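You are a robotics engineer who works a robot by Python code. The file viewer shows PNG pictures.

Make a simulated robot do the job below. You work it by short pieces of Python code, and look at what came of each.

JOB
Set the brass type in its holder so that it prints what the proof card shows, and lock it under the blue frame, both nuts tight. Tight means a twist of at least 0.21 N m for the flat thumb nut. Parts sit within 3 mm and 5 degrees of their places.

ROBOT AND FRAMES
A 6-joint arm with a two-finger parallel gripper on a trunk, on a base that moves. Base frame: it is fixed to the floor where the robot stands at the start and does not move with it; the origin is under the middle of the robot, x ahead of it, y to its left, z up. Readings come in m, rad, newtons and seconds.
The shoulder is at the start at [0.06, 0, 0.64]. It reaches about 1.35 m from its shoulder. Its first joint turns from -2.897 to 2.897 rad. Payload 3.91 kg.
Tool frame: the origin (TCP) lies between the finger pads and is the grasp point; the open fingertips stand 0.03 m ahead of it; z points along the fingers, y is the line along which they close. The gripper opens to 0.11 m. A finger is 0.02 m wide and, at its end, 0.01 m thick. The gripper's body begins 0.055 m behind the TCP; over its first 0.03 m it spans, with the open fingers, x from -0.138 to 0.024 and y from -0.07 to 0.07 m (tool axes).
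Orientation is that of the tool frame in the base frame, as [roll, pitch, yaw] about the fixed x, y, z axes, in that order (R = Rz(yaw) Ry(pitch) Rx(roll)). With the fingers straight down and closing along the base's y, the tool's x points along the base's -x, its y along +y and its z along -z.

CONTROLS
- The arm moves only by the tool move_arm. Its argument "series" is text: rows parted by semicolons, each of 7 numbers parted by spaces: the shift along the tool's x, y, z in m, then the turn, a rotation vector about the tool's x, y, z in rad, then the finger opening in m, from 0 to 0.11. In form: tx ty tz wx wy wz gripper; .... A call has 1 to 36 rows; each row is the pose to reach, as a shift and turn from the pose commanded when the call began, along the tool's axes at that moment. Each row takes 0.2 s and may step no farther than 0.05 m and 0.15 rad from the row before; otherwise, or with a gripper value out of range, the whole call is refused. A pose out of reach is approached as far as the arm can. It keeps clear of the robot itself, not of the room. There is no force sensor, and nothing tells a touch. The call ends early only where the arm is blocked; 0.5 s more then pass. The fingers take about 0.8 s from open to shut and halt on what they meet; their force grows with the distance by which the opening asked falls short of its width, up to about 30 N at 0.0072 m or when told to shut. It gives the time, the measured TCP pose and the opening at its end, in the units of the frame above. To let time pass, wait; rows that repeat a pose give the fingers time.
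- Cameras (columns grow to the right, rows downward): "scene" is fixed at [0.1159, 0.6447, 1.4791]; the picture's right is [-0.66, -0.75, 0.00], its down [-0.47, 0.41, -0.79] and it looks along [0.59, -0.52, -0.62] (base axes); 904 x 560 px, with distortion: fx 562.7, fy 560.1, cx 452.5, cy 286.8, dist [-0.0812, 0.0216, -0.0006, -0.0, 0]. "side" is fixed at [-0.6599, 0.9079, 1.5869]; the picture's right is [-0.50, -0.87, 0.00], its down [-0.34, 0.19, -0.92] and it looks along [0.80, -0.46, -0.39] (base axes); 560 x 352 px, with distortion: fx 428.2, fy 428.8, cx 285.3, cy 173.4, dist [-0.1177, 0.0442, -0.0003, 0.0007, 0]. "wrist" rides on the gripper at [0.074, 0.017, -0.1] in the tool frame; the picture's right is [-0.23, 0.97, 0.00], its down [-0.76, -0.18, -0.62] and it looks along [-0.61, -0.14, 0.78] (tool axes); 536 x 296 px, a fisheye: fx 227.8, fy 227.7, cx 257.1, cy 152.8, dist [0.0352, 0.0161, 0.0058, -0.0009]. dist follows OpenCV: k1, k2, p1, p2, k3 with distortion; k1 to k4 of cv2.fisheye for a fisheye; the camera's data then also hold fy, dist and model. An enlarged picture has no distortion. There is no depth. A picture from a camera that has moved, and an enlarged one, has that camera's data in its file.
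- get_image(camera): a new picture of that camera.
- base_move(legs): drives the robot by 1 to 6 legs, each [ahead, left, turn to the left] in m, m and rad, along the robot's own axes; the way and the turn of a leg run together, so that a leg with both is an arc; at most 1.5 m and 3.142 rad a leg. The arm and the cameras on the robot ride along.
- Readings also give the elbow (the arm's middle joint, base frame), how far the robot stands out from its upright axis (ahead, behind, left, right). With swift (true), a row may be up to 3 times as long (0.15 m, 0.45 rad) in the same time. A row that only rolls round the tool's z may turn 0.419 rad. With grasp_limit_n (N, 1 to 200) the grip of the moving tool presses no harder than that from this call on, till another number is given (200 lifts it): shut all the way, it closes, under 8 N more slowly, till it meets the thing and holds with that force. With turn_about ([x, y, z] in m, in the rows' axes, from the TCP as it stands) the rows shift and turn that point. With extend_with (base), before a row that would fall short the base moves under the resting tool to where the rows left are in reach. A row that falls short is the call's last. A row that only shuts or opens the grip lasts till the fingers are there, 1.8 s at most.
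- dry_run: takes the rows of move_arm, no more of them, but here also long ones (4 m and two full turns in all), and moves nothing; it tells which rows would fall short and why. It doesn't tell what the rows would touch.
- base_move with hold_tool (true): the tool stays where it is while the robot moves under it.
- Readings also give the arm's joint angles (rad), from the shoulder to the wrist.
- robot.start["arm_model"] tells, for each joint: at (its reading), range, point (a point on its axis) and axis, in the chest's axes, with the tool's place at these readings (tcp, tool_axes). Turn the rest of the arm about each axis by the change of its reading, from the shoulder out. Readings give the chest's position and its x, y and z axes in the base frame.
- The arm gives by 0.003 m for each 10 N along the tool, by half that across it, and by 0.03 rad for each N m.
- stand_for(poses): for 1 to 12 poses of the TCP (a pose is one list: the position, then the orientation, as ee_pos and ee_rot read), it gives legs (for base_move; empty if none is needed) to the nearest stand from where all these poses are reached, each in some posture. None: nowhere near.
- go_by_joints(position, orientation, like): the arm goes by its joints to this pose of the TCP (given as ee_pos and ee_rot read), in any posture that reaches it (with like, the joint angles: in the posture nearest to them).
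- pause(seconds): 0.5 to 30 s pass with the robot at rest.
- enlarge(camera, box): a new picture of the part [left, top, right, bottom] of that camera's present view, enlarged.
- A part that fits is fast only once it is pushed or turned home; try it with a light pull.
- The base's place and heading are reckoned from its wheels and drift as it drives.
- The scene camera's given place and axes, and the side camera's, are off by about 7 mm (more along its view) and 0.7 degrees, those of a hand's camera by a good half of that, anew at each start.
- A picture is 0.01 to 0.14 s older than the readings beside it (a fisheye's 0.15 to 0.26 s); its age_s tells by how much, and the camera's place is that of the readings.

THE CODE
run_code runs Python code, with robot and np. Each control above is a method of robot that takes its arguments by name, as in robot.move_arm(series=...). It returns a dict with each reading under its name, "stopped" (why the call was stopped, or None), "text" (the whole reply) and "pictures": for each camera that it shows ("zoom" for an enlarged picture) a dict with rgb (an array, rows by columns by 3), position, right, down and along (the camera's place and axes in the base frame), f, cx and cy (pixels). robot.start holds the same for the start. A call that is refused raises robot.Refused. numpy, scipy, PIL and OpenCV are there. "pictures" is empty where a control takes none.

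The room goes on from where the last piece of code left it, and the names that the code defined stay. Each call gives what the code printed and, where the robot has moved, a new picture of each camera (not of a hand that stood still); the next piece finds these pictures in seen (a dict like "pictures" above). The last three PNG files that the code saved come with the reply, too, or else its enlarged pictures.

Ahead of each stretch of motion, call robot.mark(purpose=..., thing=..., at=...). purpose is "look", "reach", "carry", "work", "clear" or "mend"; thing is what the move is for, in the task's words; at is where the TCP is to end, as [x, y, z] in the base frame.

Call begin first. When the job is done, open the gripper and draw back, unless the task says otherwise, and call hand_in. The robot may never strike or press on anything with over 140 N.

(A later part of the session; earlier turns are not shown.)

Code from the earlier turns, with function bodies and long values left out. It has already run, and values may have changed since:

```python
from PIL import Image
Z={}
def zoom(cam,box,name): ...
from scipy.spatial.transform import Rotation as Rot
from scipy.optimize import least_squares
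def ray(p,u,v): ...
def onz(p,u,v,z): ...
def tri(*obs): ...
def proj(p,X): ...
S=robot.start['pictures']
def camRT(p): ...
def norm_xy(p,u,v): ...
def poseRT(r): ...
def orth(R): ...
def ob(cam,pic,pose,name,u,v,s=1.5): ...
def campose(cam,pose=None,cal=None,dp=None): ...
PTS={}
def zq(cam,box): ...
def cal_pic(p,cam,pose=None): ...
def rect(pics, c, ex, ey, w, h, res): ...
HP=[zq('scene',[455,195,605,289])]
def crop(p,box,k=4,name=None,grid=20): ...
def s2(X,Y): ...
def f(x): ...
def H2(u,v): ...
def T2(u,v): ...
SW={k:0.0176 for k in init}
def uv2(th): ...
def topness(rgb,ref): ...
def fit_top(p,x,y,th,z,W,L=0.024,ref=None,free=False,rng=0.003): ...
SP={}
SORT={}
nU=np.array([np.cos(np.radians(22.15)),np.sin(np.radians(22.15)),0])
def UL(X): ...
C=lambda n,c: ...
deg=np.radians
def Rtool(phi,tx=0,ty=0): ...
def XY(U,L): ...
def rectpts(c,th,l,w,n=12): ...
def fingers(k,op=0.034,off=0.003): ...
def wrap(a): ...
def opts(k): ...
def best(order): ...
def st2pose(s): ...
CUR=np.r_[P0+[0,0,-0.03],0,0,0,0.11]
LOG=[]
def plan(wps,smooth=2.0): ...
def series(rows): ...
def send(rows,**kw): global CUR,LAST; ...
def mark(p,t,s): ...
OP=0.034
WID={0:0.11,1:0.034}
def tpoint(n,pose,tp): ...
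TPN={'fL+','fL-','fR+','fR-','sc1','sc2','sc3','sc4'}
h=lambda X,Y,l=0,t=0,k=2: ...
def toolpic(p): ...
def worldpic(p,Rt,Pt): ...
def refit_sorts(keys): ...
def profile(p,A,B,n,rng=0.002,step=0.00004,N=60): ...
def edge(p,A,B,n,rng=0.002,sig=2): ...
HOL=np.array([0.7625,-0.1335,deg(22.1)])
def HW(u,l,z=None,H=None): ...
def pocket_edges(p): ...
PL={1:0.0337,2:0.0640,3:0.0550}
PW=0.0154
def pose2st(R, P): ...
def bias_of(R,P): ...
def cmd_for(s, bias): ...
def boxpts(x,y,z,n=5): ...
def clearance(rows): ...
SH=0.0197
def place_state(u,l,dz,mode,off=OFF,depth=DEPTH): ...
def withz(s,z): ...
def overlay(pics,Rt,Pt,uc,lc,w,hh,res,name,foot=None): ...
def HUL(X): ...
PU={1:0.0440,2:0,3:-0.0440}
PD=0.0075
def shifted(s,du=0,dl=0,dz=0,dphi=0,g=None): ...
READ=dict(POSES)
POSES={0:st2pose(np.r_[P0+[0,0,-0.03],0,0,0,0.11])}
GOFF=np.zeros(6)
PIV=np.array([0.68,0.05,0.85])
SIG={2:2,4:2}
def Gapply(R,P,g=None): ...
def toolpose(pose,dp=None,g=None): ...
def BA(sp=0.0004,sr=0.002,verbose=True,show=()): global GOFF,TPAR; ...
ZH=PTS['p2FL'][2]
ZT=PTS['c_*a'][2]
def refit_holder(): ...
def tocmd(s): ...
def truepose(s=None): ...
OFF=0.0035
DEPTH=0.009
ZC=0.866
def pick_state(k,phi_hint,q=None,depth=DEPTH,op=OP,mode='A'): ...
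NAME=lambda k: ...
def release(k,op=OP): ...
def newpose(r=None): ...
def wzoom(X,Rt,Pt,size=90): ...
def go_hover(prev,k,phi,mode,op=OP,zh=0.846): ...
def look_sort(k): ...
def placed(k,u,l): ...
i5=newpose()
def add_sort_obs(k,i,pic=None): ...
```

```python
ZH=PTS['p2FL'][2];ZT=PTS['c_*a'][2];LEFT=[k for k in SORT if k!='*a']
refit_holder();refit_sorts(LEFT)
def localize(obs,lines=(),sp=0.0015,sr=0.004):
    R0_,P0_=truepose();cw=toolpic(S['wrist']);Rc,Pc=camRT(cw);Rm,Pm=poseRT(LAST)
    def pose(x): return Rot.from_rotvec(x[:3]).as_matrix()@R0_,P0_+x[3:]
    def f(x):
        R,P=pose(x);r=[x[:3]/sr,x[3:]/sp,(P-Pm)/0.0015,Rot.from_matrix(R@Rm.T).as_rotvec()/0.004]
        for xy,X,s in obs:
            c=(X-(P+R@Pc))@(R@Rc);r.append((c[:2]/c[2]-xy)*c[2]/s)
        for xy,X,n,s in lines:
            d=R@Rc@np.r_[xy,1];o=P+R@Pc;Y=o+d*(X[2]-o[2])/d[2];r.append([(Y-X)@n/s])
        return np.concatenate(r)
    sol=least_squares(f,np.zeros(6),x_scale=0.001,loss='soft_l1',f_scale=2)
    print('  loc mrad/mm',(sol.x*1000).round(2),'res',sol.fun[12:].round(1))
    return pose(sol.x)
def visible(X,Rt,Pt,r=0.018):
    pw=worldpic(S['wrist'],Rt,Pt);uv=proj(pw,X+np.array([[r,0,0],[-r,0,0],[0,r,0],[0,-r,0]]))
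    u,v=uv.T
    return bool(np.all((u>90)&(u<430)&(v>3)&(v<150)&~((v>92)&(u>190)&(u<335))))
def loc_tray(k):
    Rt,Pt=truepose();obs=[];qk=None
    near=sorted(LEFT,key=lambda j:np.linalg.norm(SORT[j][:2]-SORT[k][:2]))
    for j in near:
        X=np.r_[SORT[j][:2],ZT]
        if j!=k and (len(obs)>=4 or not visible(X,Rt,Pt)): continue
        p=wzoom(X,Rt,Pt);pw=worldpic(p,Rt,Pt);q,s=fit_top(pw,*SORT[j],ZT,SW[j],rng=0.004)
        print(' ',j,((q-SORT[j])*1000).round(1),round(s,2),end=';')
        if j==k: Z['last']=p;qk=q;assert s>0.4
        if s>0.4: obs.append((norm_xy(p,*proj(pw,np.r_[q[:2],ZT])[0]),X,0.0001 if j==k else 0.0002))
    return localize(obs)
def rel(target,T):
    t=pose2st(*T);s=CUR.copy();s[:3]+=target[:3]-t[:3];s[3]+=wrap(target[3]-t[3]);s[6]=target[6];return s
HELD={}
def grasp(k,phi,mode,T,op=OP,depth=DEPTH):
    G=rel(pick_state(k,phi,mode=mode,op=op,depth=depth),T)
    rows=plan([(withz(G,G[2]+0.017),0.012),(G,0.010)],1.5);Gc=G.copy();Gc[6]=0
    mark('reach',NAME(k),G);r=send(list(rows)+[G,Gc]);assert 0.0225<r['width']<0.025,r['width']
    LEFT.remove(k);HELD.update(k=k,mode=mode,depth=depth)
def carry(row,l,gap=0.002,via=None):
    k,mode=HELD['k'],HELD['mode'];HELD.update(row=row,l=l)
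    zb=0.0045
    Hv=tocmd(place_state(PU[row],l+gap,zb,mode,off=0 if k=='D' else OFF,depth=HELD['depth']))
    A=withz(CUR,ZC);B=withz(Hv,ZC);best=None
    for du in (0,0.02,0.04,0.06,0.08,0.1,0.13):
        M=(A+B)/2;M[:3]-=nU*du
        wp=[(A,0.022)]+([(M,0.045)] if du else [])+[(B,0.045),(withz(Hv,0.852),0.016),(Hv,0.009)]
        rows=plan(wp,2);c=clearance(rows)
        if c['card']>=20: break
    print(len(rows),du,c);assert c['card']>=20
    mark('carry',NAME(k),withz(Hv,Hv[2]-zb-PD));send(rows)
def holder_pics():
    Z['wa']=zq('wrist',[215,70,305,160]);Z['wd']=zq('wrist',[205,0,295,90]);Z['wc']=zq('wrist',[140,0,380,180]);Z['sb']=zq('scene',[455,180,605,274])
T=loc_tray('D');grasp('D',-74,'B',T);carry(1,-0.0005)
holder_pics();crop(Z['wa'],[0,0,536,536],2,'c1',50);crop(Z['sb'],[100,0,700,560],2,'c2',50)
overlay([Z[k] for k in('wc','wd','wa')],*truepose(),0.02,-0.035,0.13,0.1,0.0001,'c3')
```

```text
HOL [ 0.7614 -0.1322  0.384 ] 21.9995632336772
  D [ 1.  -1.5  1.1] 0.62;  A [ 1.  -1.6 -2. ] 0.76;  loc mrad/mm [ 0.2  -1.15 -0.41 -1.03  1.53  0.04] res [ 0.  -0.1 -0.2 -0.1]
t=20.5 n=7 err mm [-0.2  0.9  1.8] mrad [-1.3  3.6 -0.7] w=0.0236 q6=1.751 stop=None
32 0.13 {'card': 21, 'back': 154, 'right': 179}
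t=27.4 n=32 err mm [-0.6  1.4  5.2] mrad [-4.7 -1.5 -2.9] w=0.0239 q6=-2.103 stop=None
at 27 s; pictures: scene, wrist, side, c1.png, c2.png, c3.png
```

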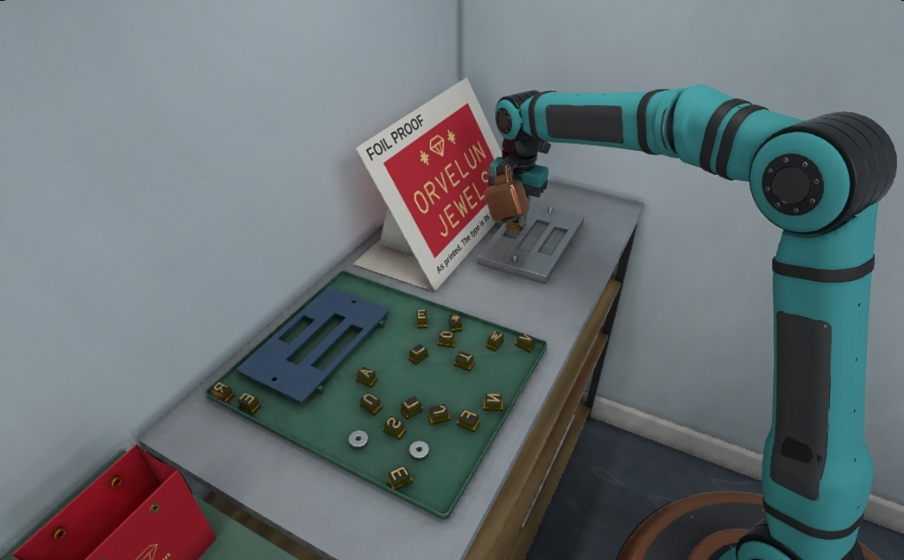

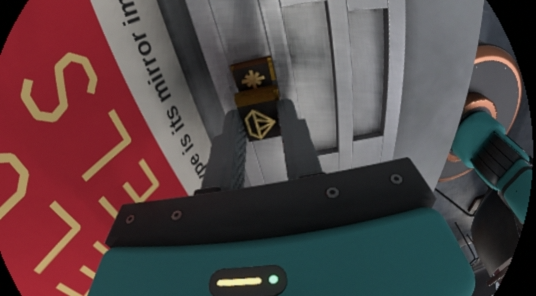

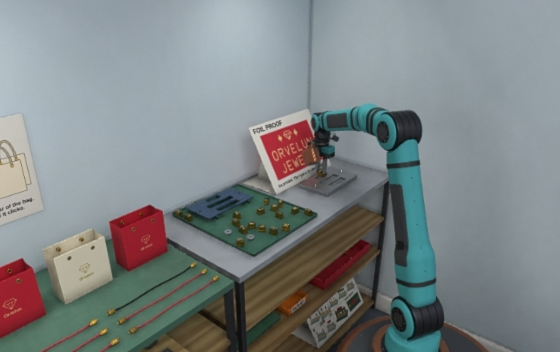

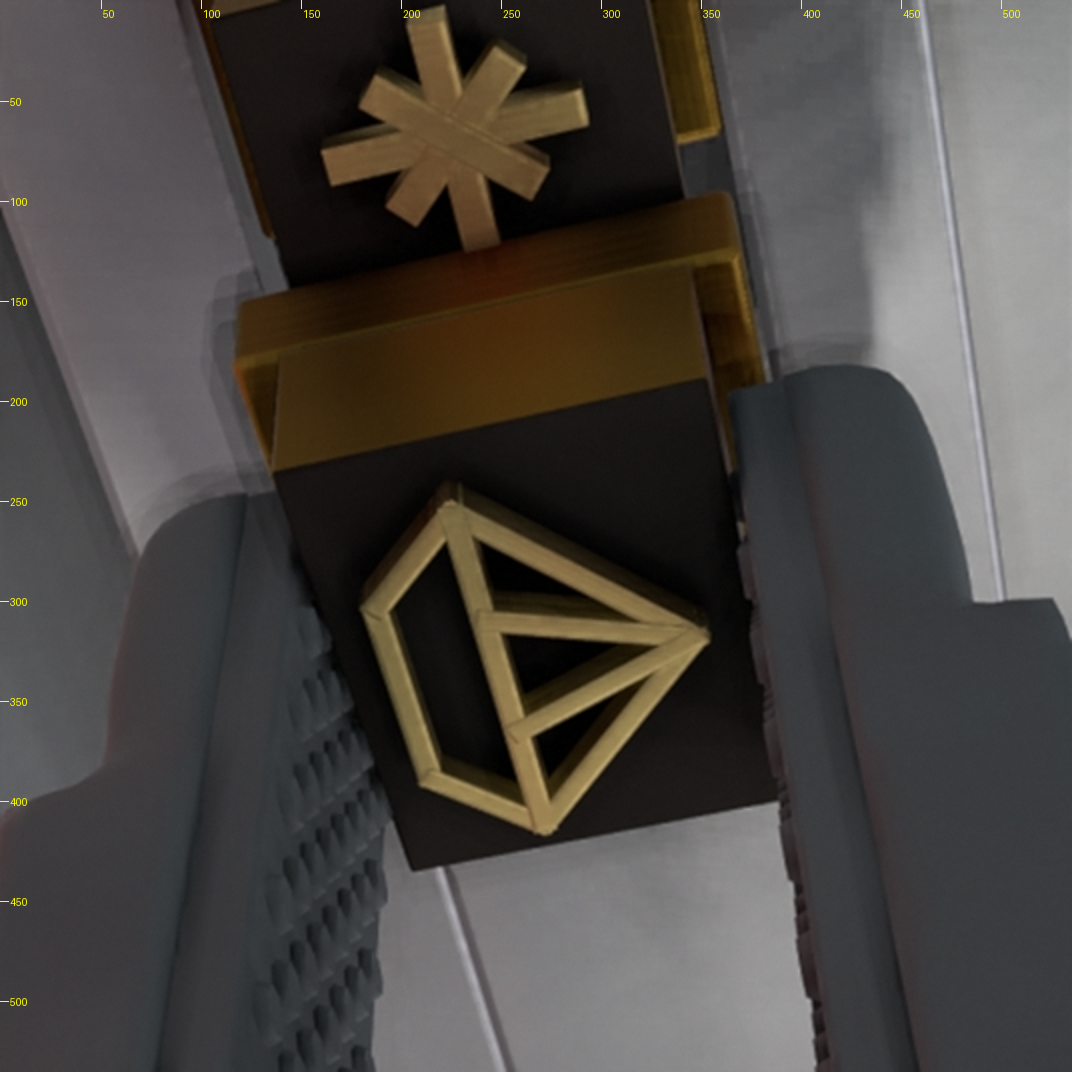

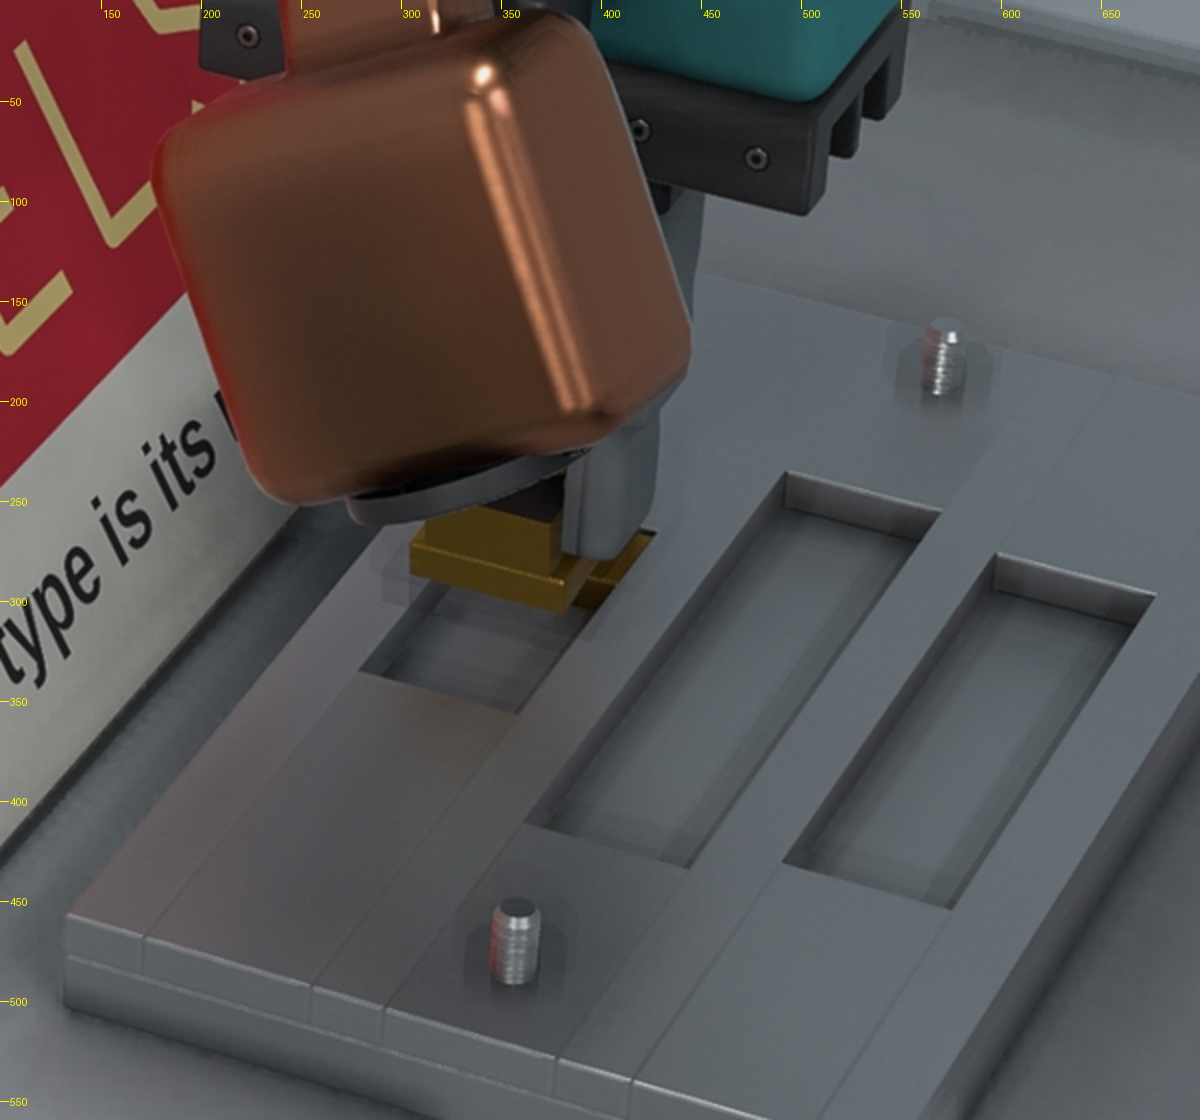

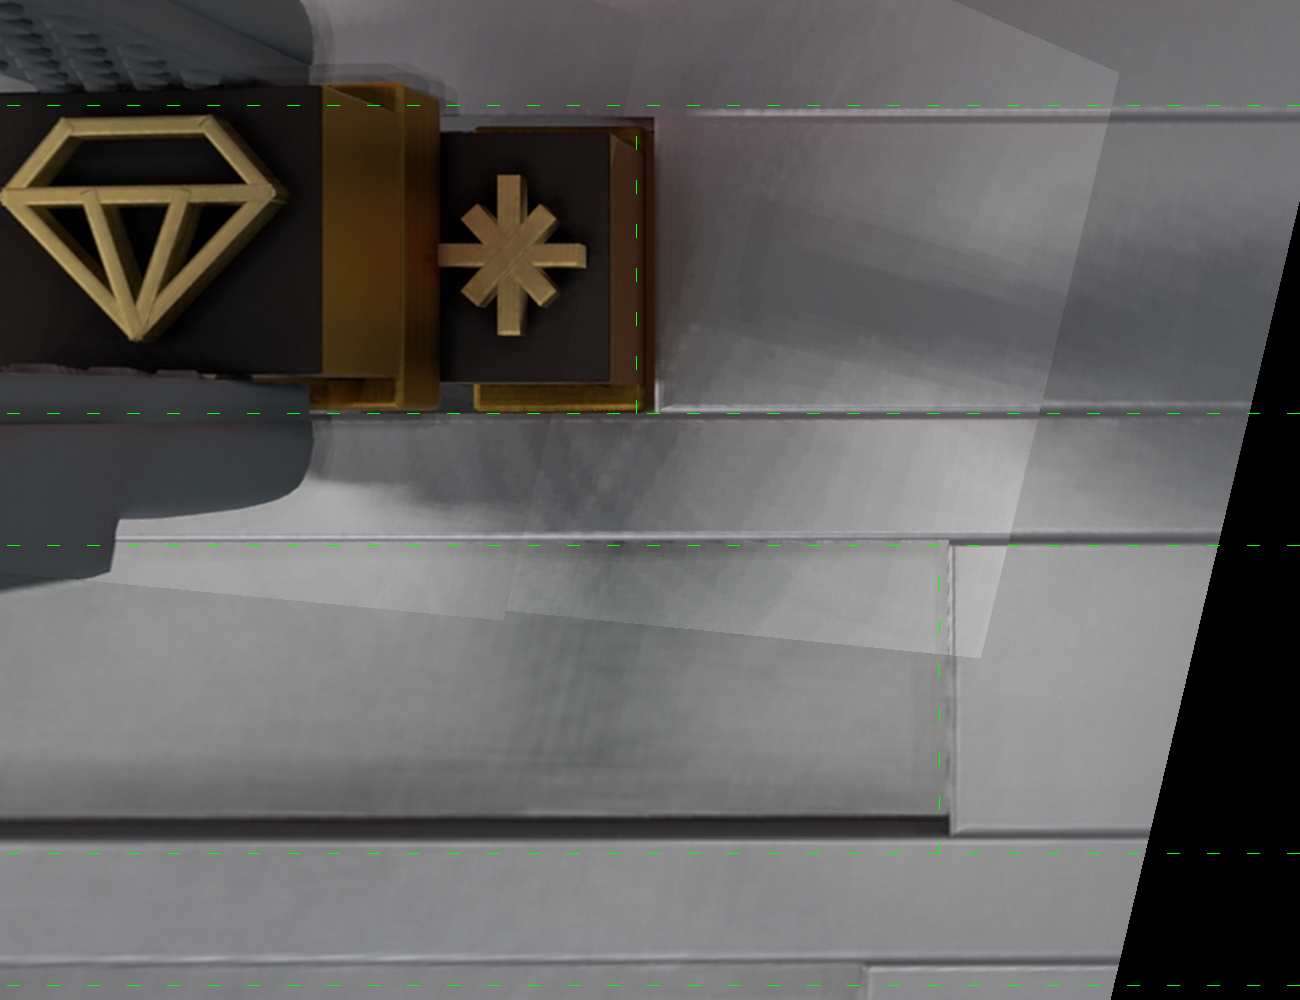

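```python
pt=toolpic(Z['wa'])
def pnp_sort(pt,obs,W,x0=(0,0,0.021,0,0,0),pri=(1,0.001,1,0.01,1,0.01)):
    def pts(x):
        R=Rot.from_rotvec(x[3:]).as_matrix();o=[]
        for (sx,sy,l),uv in obs:
            ll,z={'t':(0.0239,0),'m':(0.0239,0.0123),'f':(0.0297,0.0123),'b':(0.0297,0.0197)}[l];o.append(x[:3]+R@[sx*W/2,sy*ll/2,z])
        return np.array(o)
    f=lambda x:np.r_[(proj(pt,pts(x))-np.array([uv for _,uv in obs])).ravel(),(x-np.array(x0))/np.array(pri)]
    s=least_squares(f,np.array(x0,float),x_scale=0.001);print('pnp',(s.x*1000).round(2),'rms',np.std(s.fun).round(2));return s.x
oD=[((1,-1,'t'),h(272,471)),((1,1,'t'),h(707,378)),((-1,-1,'t'),h(412,870)),((1,-1,'m'),h(280,352)),((1,1,'m'),h(692,267)),((1,-1,'f'),h(234,365)),((1,1,'f'),h(741,256)),((1,-1,'b'),h(239,302)),((1,1,'b'),h(729,190))]
xD=pnp_sort(pt,oD,0.0296)
oS=[((1,-1,'t'),h(332,611)),((1,1,'t'),h(742,523)),((-1,-1,'t'),h(408,858)),((1,-1,'m'),h(338,512)),((1,1,'m'),h(728,430)),((1,-1,'b'),h(299,464)),((1,1,'b'),h(767,364))]
pnp_sort(toolpic(Z['h3a']),oS,0.0176)
crop(Z['wc'],[0,0,536,536],2,'c1',50);crop(Z['wd'],[0,0,536,536],2,'c2',50)
Z['sd']=zq('side',[280,140,373,198]);crop(Z['sd'],[100,50,400,300],3,'c3',50)
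```

```text
pnp [ 1.32 -0.03 20.83 -3.29 93.53  3.43] rms 0.66
pnp [ -2.66   0.33  20.97   3.89 -14.18   2.87] rms 0.65
at 27 s; pictures: c1.png, c2.png, c3.png
```

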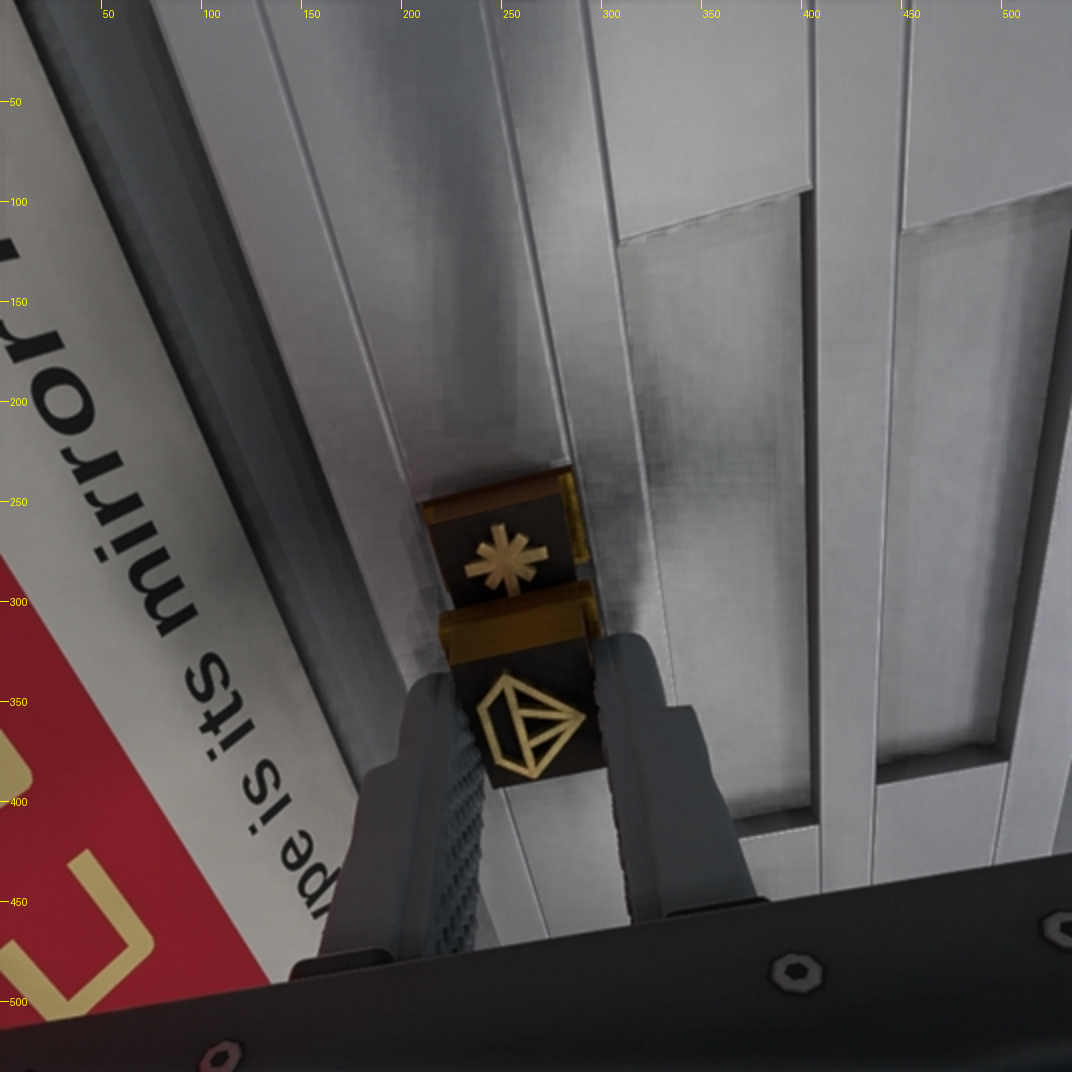

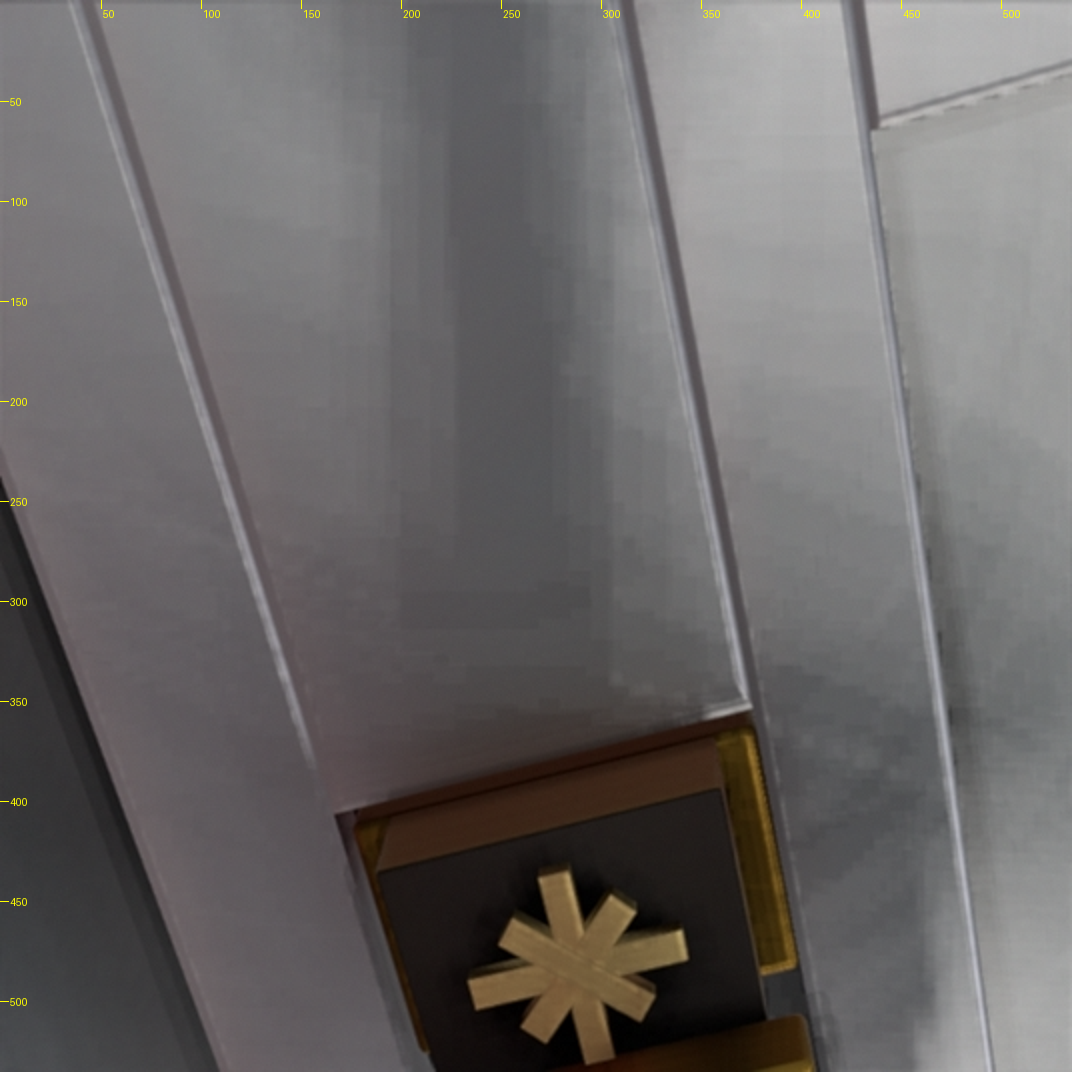

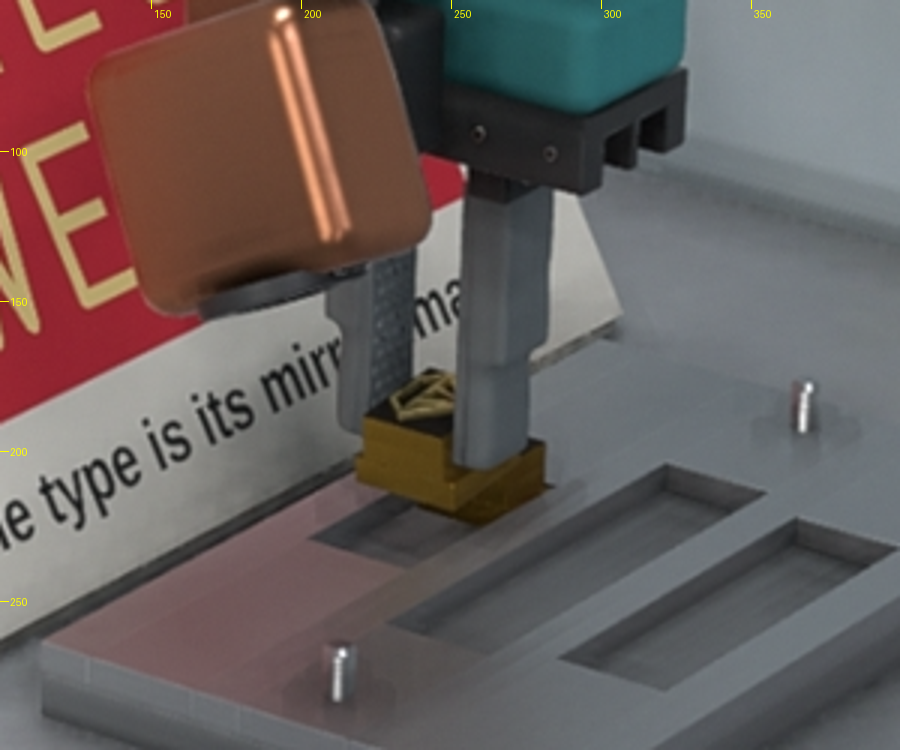

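```python
Z['h6c']=Z['wc'];Z['h6d']=Z['wd'];Z['h6b']=Z['sb'];i6=newpose();SIG[i6]=6
for n,q in [('p2FR',(619,243)),('p2NR',(813,189)),('p3FR',(903,233)),('p3FL',(876,786)),('p3NL',(1008,761)),('p2NL',(819,824)),('p1NR',(572,463)),('p1FR',(416,503))]: ob('wrist','h6c',i6,n,*h(*q),1.2)
s1=shifted(CUR,dz=0.008,dl=0.0005);s2_=shifted(CUR,dz=0.0095,dl=0.003);s2_[5]-=0.05;s3=shifted(CUR,dz=0.0095,dl=0.0035);s3[5]-=0.100
mark('mend',NAME('D'),s3);send([s1,s2_,s3])
holder_pics();crop(Z['wa'],[0,0,536,536],2,'c1',50);crop(Z['wc'],[0,0,536,536],2,'c2',50);crop(Z['sb'],[100,0,700,560],2,'c3',50)
```

```text
t=29.2 n=3 err mm [-1.3  1.5  0.9] mrad [-0.4  3.7 -3.6] w=0.0237 q6=-2.15 stop=None
at 29 s; pictures: scene, wrist, side, c1.png, c2.png, c3.png
```

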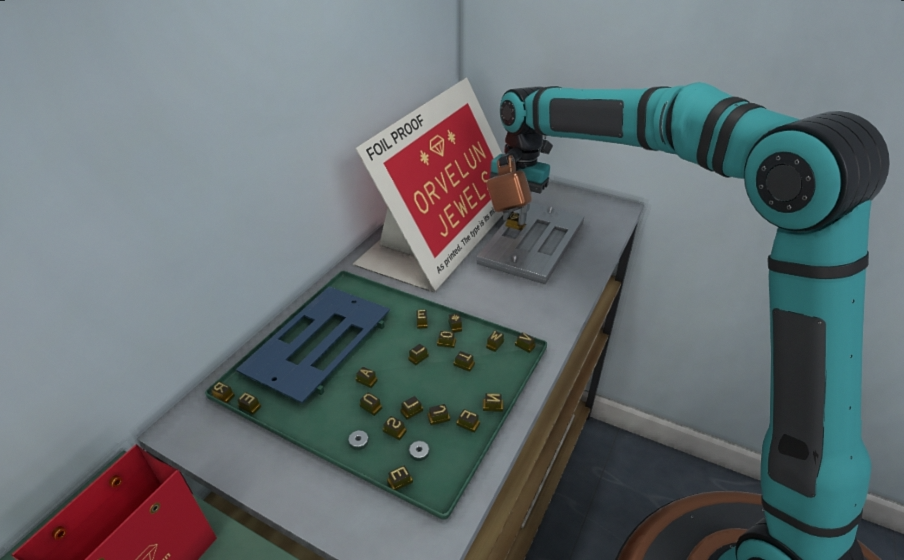

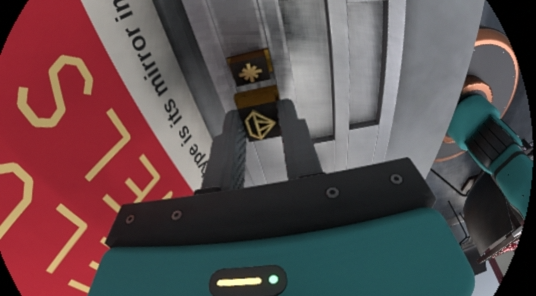

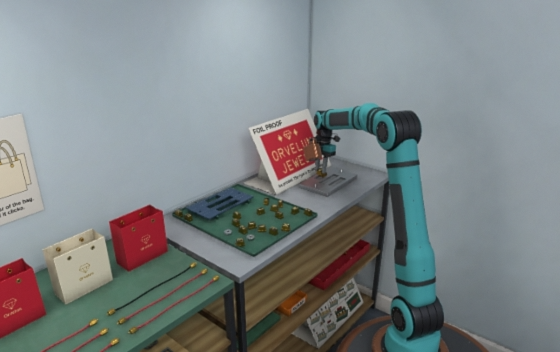

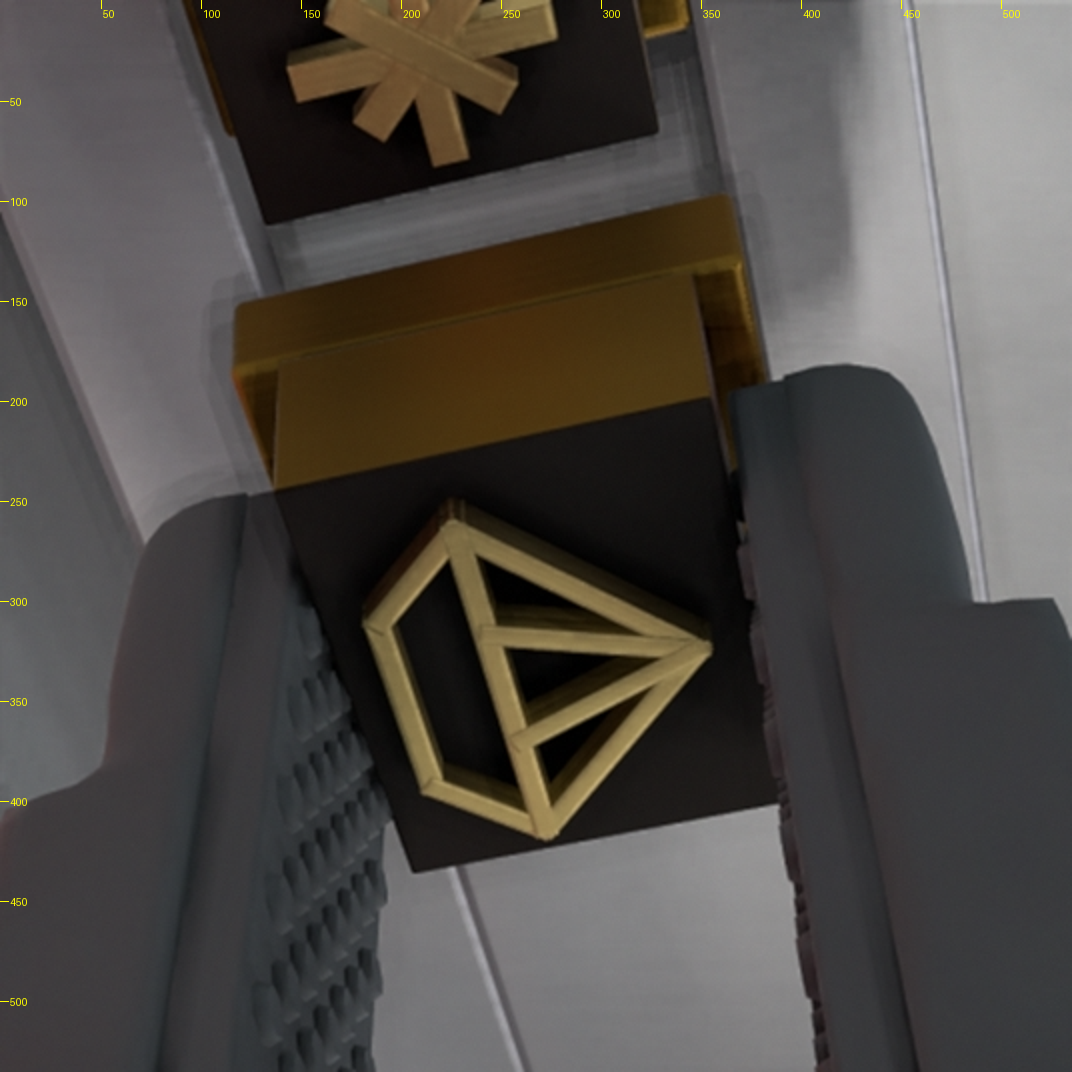

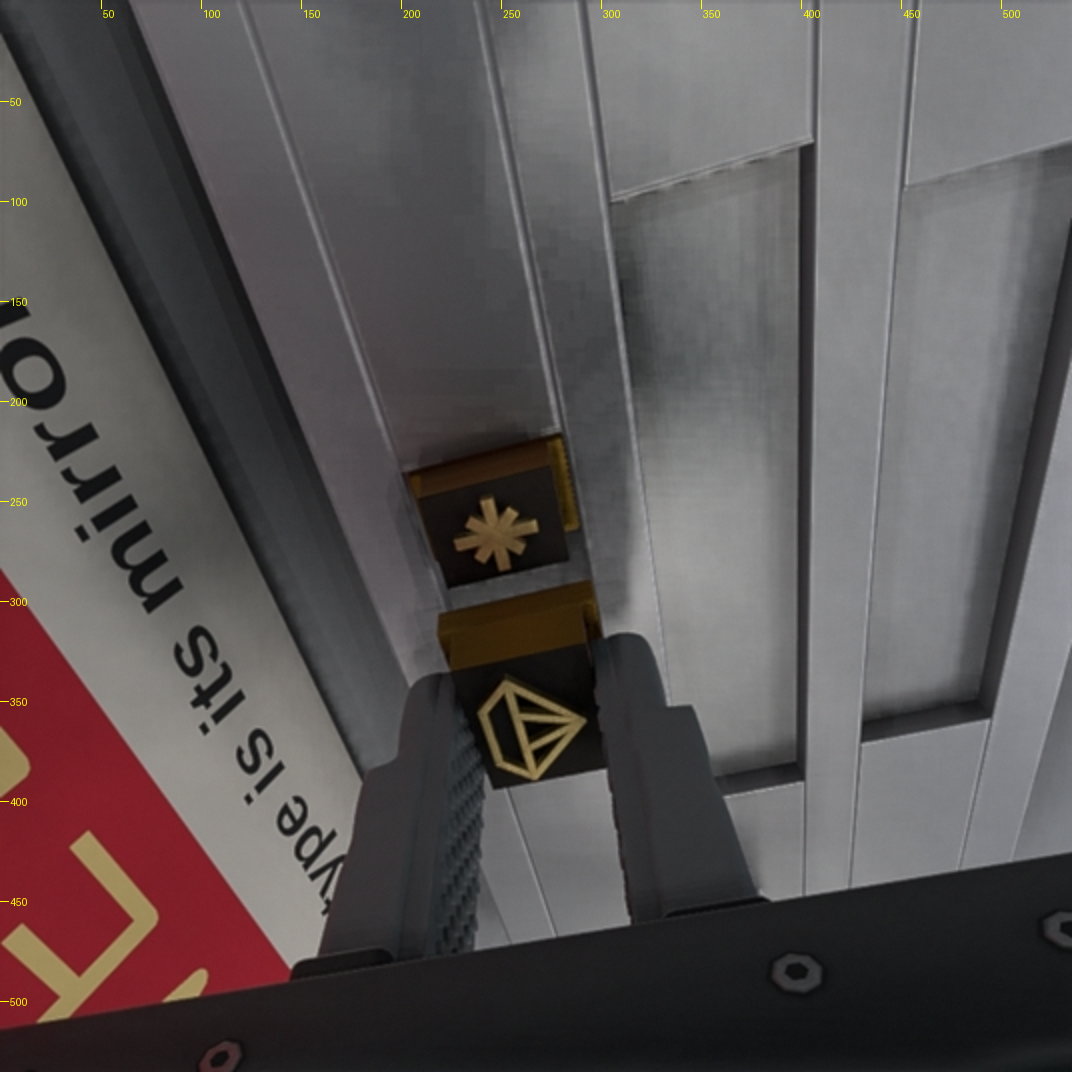

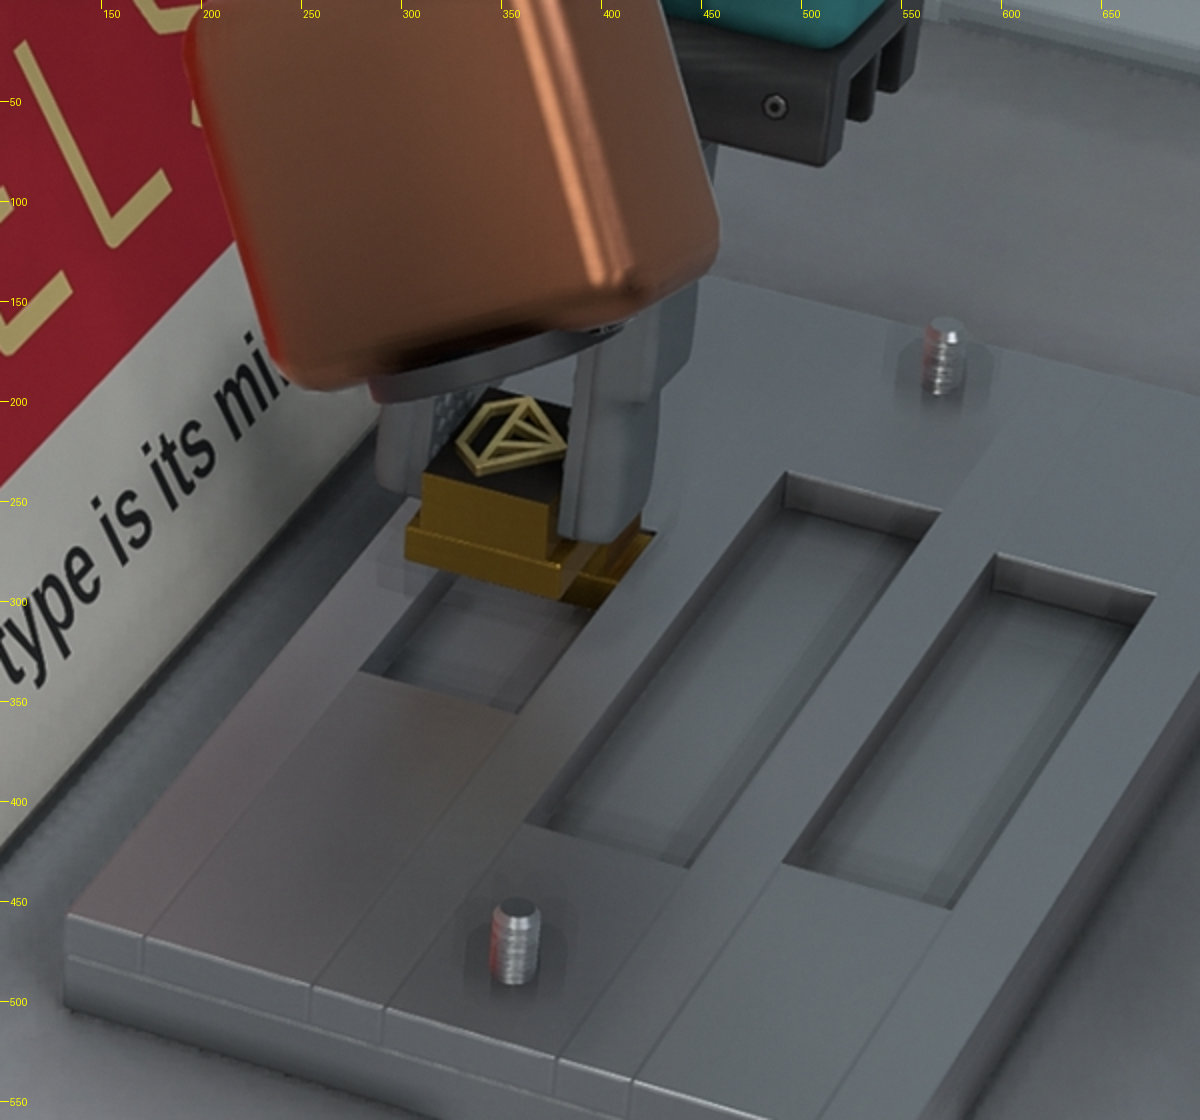

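```python
i7=newpose();Z['h7c']=Z['wc'];Z['h7b']=Z['sb'];Z['h7a']=Z['wa'];Z['h7d']=Z['wd']
for n,q in [('p2FR',(611,201)),('p2NR',(815,142)),('p3FR',(905,187)),('p3FL',(862,743)),('p3NL',(991,717)),('p2NL',(804,781)),('p1NR',(563,432)),('p1FR',(402,472))]: ob('wrist','h7c',i7,n,*h(*q),1.2)
_tp=tpoint
def tpoint(n,pose,tp):
    if n[:2]=='sb': X=_tp('sc'+n[2],pose,tp);X[0]*=-1;return X
    return _tp(n,pose,tp)
TPN|={'sb1','sb2','sb3','sb4'}
ob('scene','h7b',i7,'sb4',*h(775,106,100),.7);ob('scene','h6b',i6,'sb4',*h(757,158,100),.7);ob('scene','h6b',i6,'sb3',*h(640,130,100),.8)
BA(sp=0.001,sr=0.003,show=['c_*a','p2FL'])
ZH=PTS['p2FL'][2];ZT=PTS['c_*a'][2];refit_holder()
oD=[((1,-1,'t'),h(275,491)),((1,1,'t'),h(710,396)),((-1,-1,'t'),h(413,873)),((1,-1,'m'),h(280,361)),((1,1,'m'),h(693,274)),((1,-1,'f'),h(233,374)),((1,1,'f'),h(742,263)),((1,-1,'b'),h(237,303)),((1,1,'b'),h(729,193))]
xD=pnp_sort(toolpic(Z['wa']),oD,0.0296)
def sort_world(x,T,W):
    R=T[0]@Rot.from_rotvec(x[3:]).as_matrix();P=T[1]+T[0]@x[:3]
    foot=np.array([P+R@[sx*W/2,sy*0.0297/2,SH] for sx,sy in((1,1),(1,-1),(-1,-1),(-1,1))]);top=np.array([P+R@[sx*W/2,sy*0.0239/2,0] for sx,sy in((1,1),(1,-1),(-1,-1),(-1,1))])
    return foot,top
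T=toolpose(i7);foot,top=sort_world(xD,T,0.0296);print(HUL(foot)*1000)
ps=cal_pic(Z['sb'],'scene');print((proj(ps,top)-[100,0]+.5)*2,(proj(ps,foot)-[100,0]+.5)*2)
pw=worldpic(Z['wd'],*T);X=HW(PU[1],-0.024,ZH-PD+SH);pw=worldpic(zq('wrist',[205,25,295,115]),*T);q,s=fit_top(pw,X[0],X[1],HOL[2],X[2],0.0176);print('star',HUL(np.r_[q[:2],0])*1000,np.degrees(q[2]-HOL[2]),s)
overlay([Z[k] for k in('wc','wd','wa')],*T,0.02,-0.035,0.13,0.1,0.0001,'c3',foot)
```

```text
scene [-0.0087 -0.0066 -0.0045  0.0026  0.0017 -0.0018] +- [0.0012 0.0012 0.0011 0.0014 0.0013 0.0015]
side [ 0.0016  0.0034 -0.0052  0.0081  0.002  -0.0021] +- [0.0022 0.0022 0.0018 0.0038 0.0033 0.004 ]
wrist [-0.0015 -0.0012  0.0034  0.0028 -0.0017 -0.007 ] +- [0.0016 0.0012 0.0011 0.0003 0.0002 0.0003]
pose 0 [-0.06 -1.12  0.32  0.25 -0.76 -1.44]
pose 1 [-3.77  1.62 -3.13  0.72  0.24 -0.26]
pose 2 [-0.89  1.87 -0.46 -0.28  0.37  1.23]
pose 3 [-4.95  1.65  2.18  0.44 -0.79 -0.11]
pose 4 [ 1.61 -3.31  1.05 -0.2  -0.36  1.34]
pose 5 [ 2.67 -1.86 -0.94 -1.04  1.52  0.56]
pose 6 [-4.03 -2.92  0.02 -0.07  0.33  5.44]
pose 7 [-0.67  1.93 -1.08 -0.3  -0.02  0.26]
GOFF [ 0.1665  1.5797 -1.2094 -0.7568  1.2361  0.9748] TPAR [ 0.0008  0.0233  0.0252  0.0459 -0.0641]
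c_*a [0.5446 0.1499 0.8231] [0.0006 0.0006 0.0007]
p2FL [ 0.7515 -0.0674  0.8196] [0.0005 0.0005 0.0006]
rms 0.4326654072604769
HOL [ 0.7615 -0.1322  0.3838] 21.990480805510266
pnp [  0.73  -0.    20.62  -2.86 140.7    3.  ] rms 0.47
[[ 28.491  -11.9759  15.4243]
 [ 58.1903 -12.1061  15.2627]
 [ 58.3134  17.4689  14.0523]
 [ 28.6141  17.5991  14.2139]]
[[612.4021 421.1606]
 [488.0915 389.4498]
 [422.433  473.0361]
 [548.3533 505.9072]] [[621.1731 517.3238]
 [468.3947 477.5095]
 [403.178  561.5772]
 [557.9124 602.8303]]
star [[  43.8378  -23.8984 -819.6113]] 0.25846544779756636 0.522533597627783
at 29 s; pictures: c3.png
```

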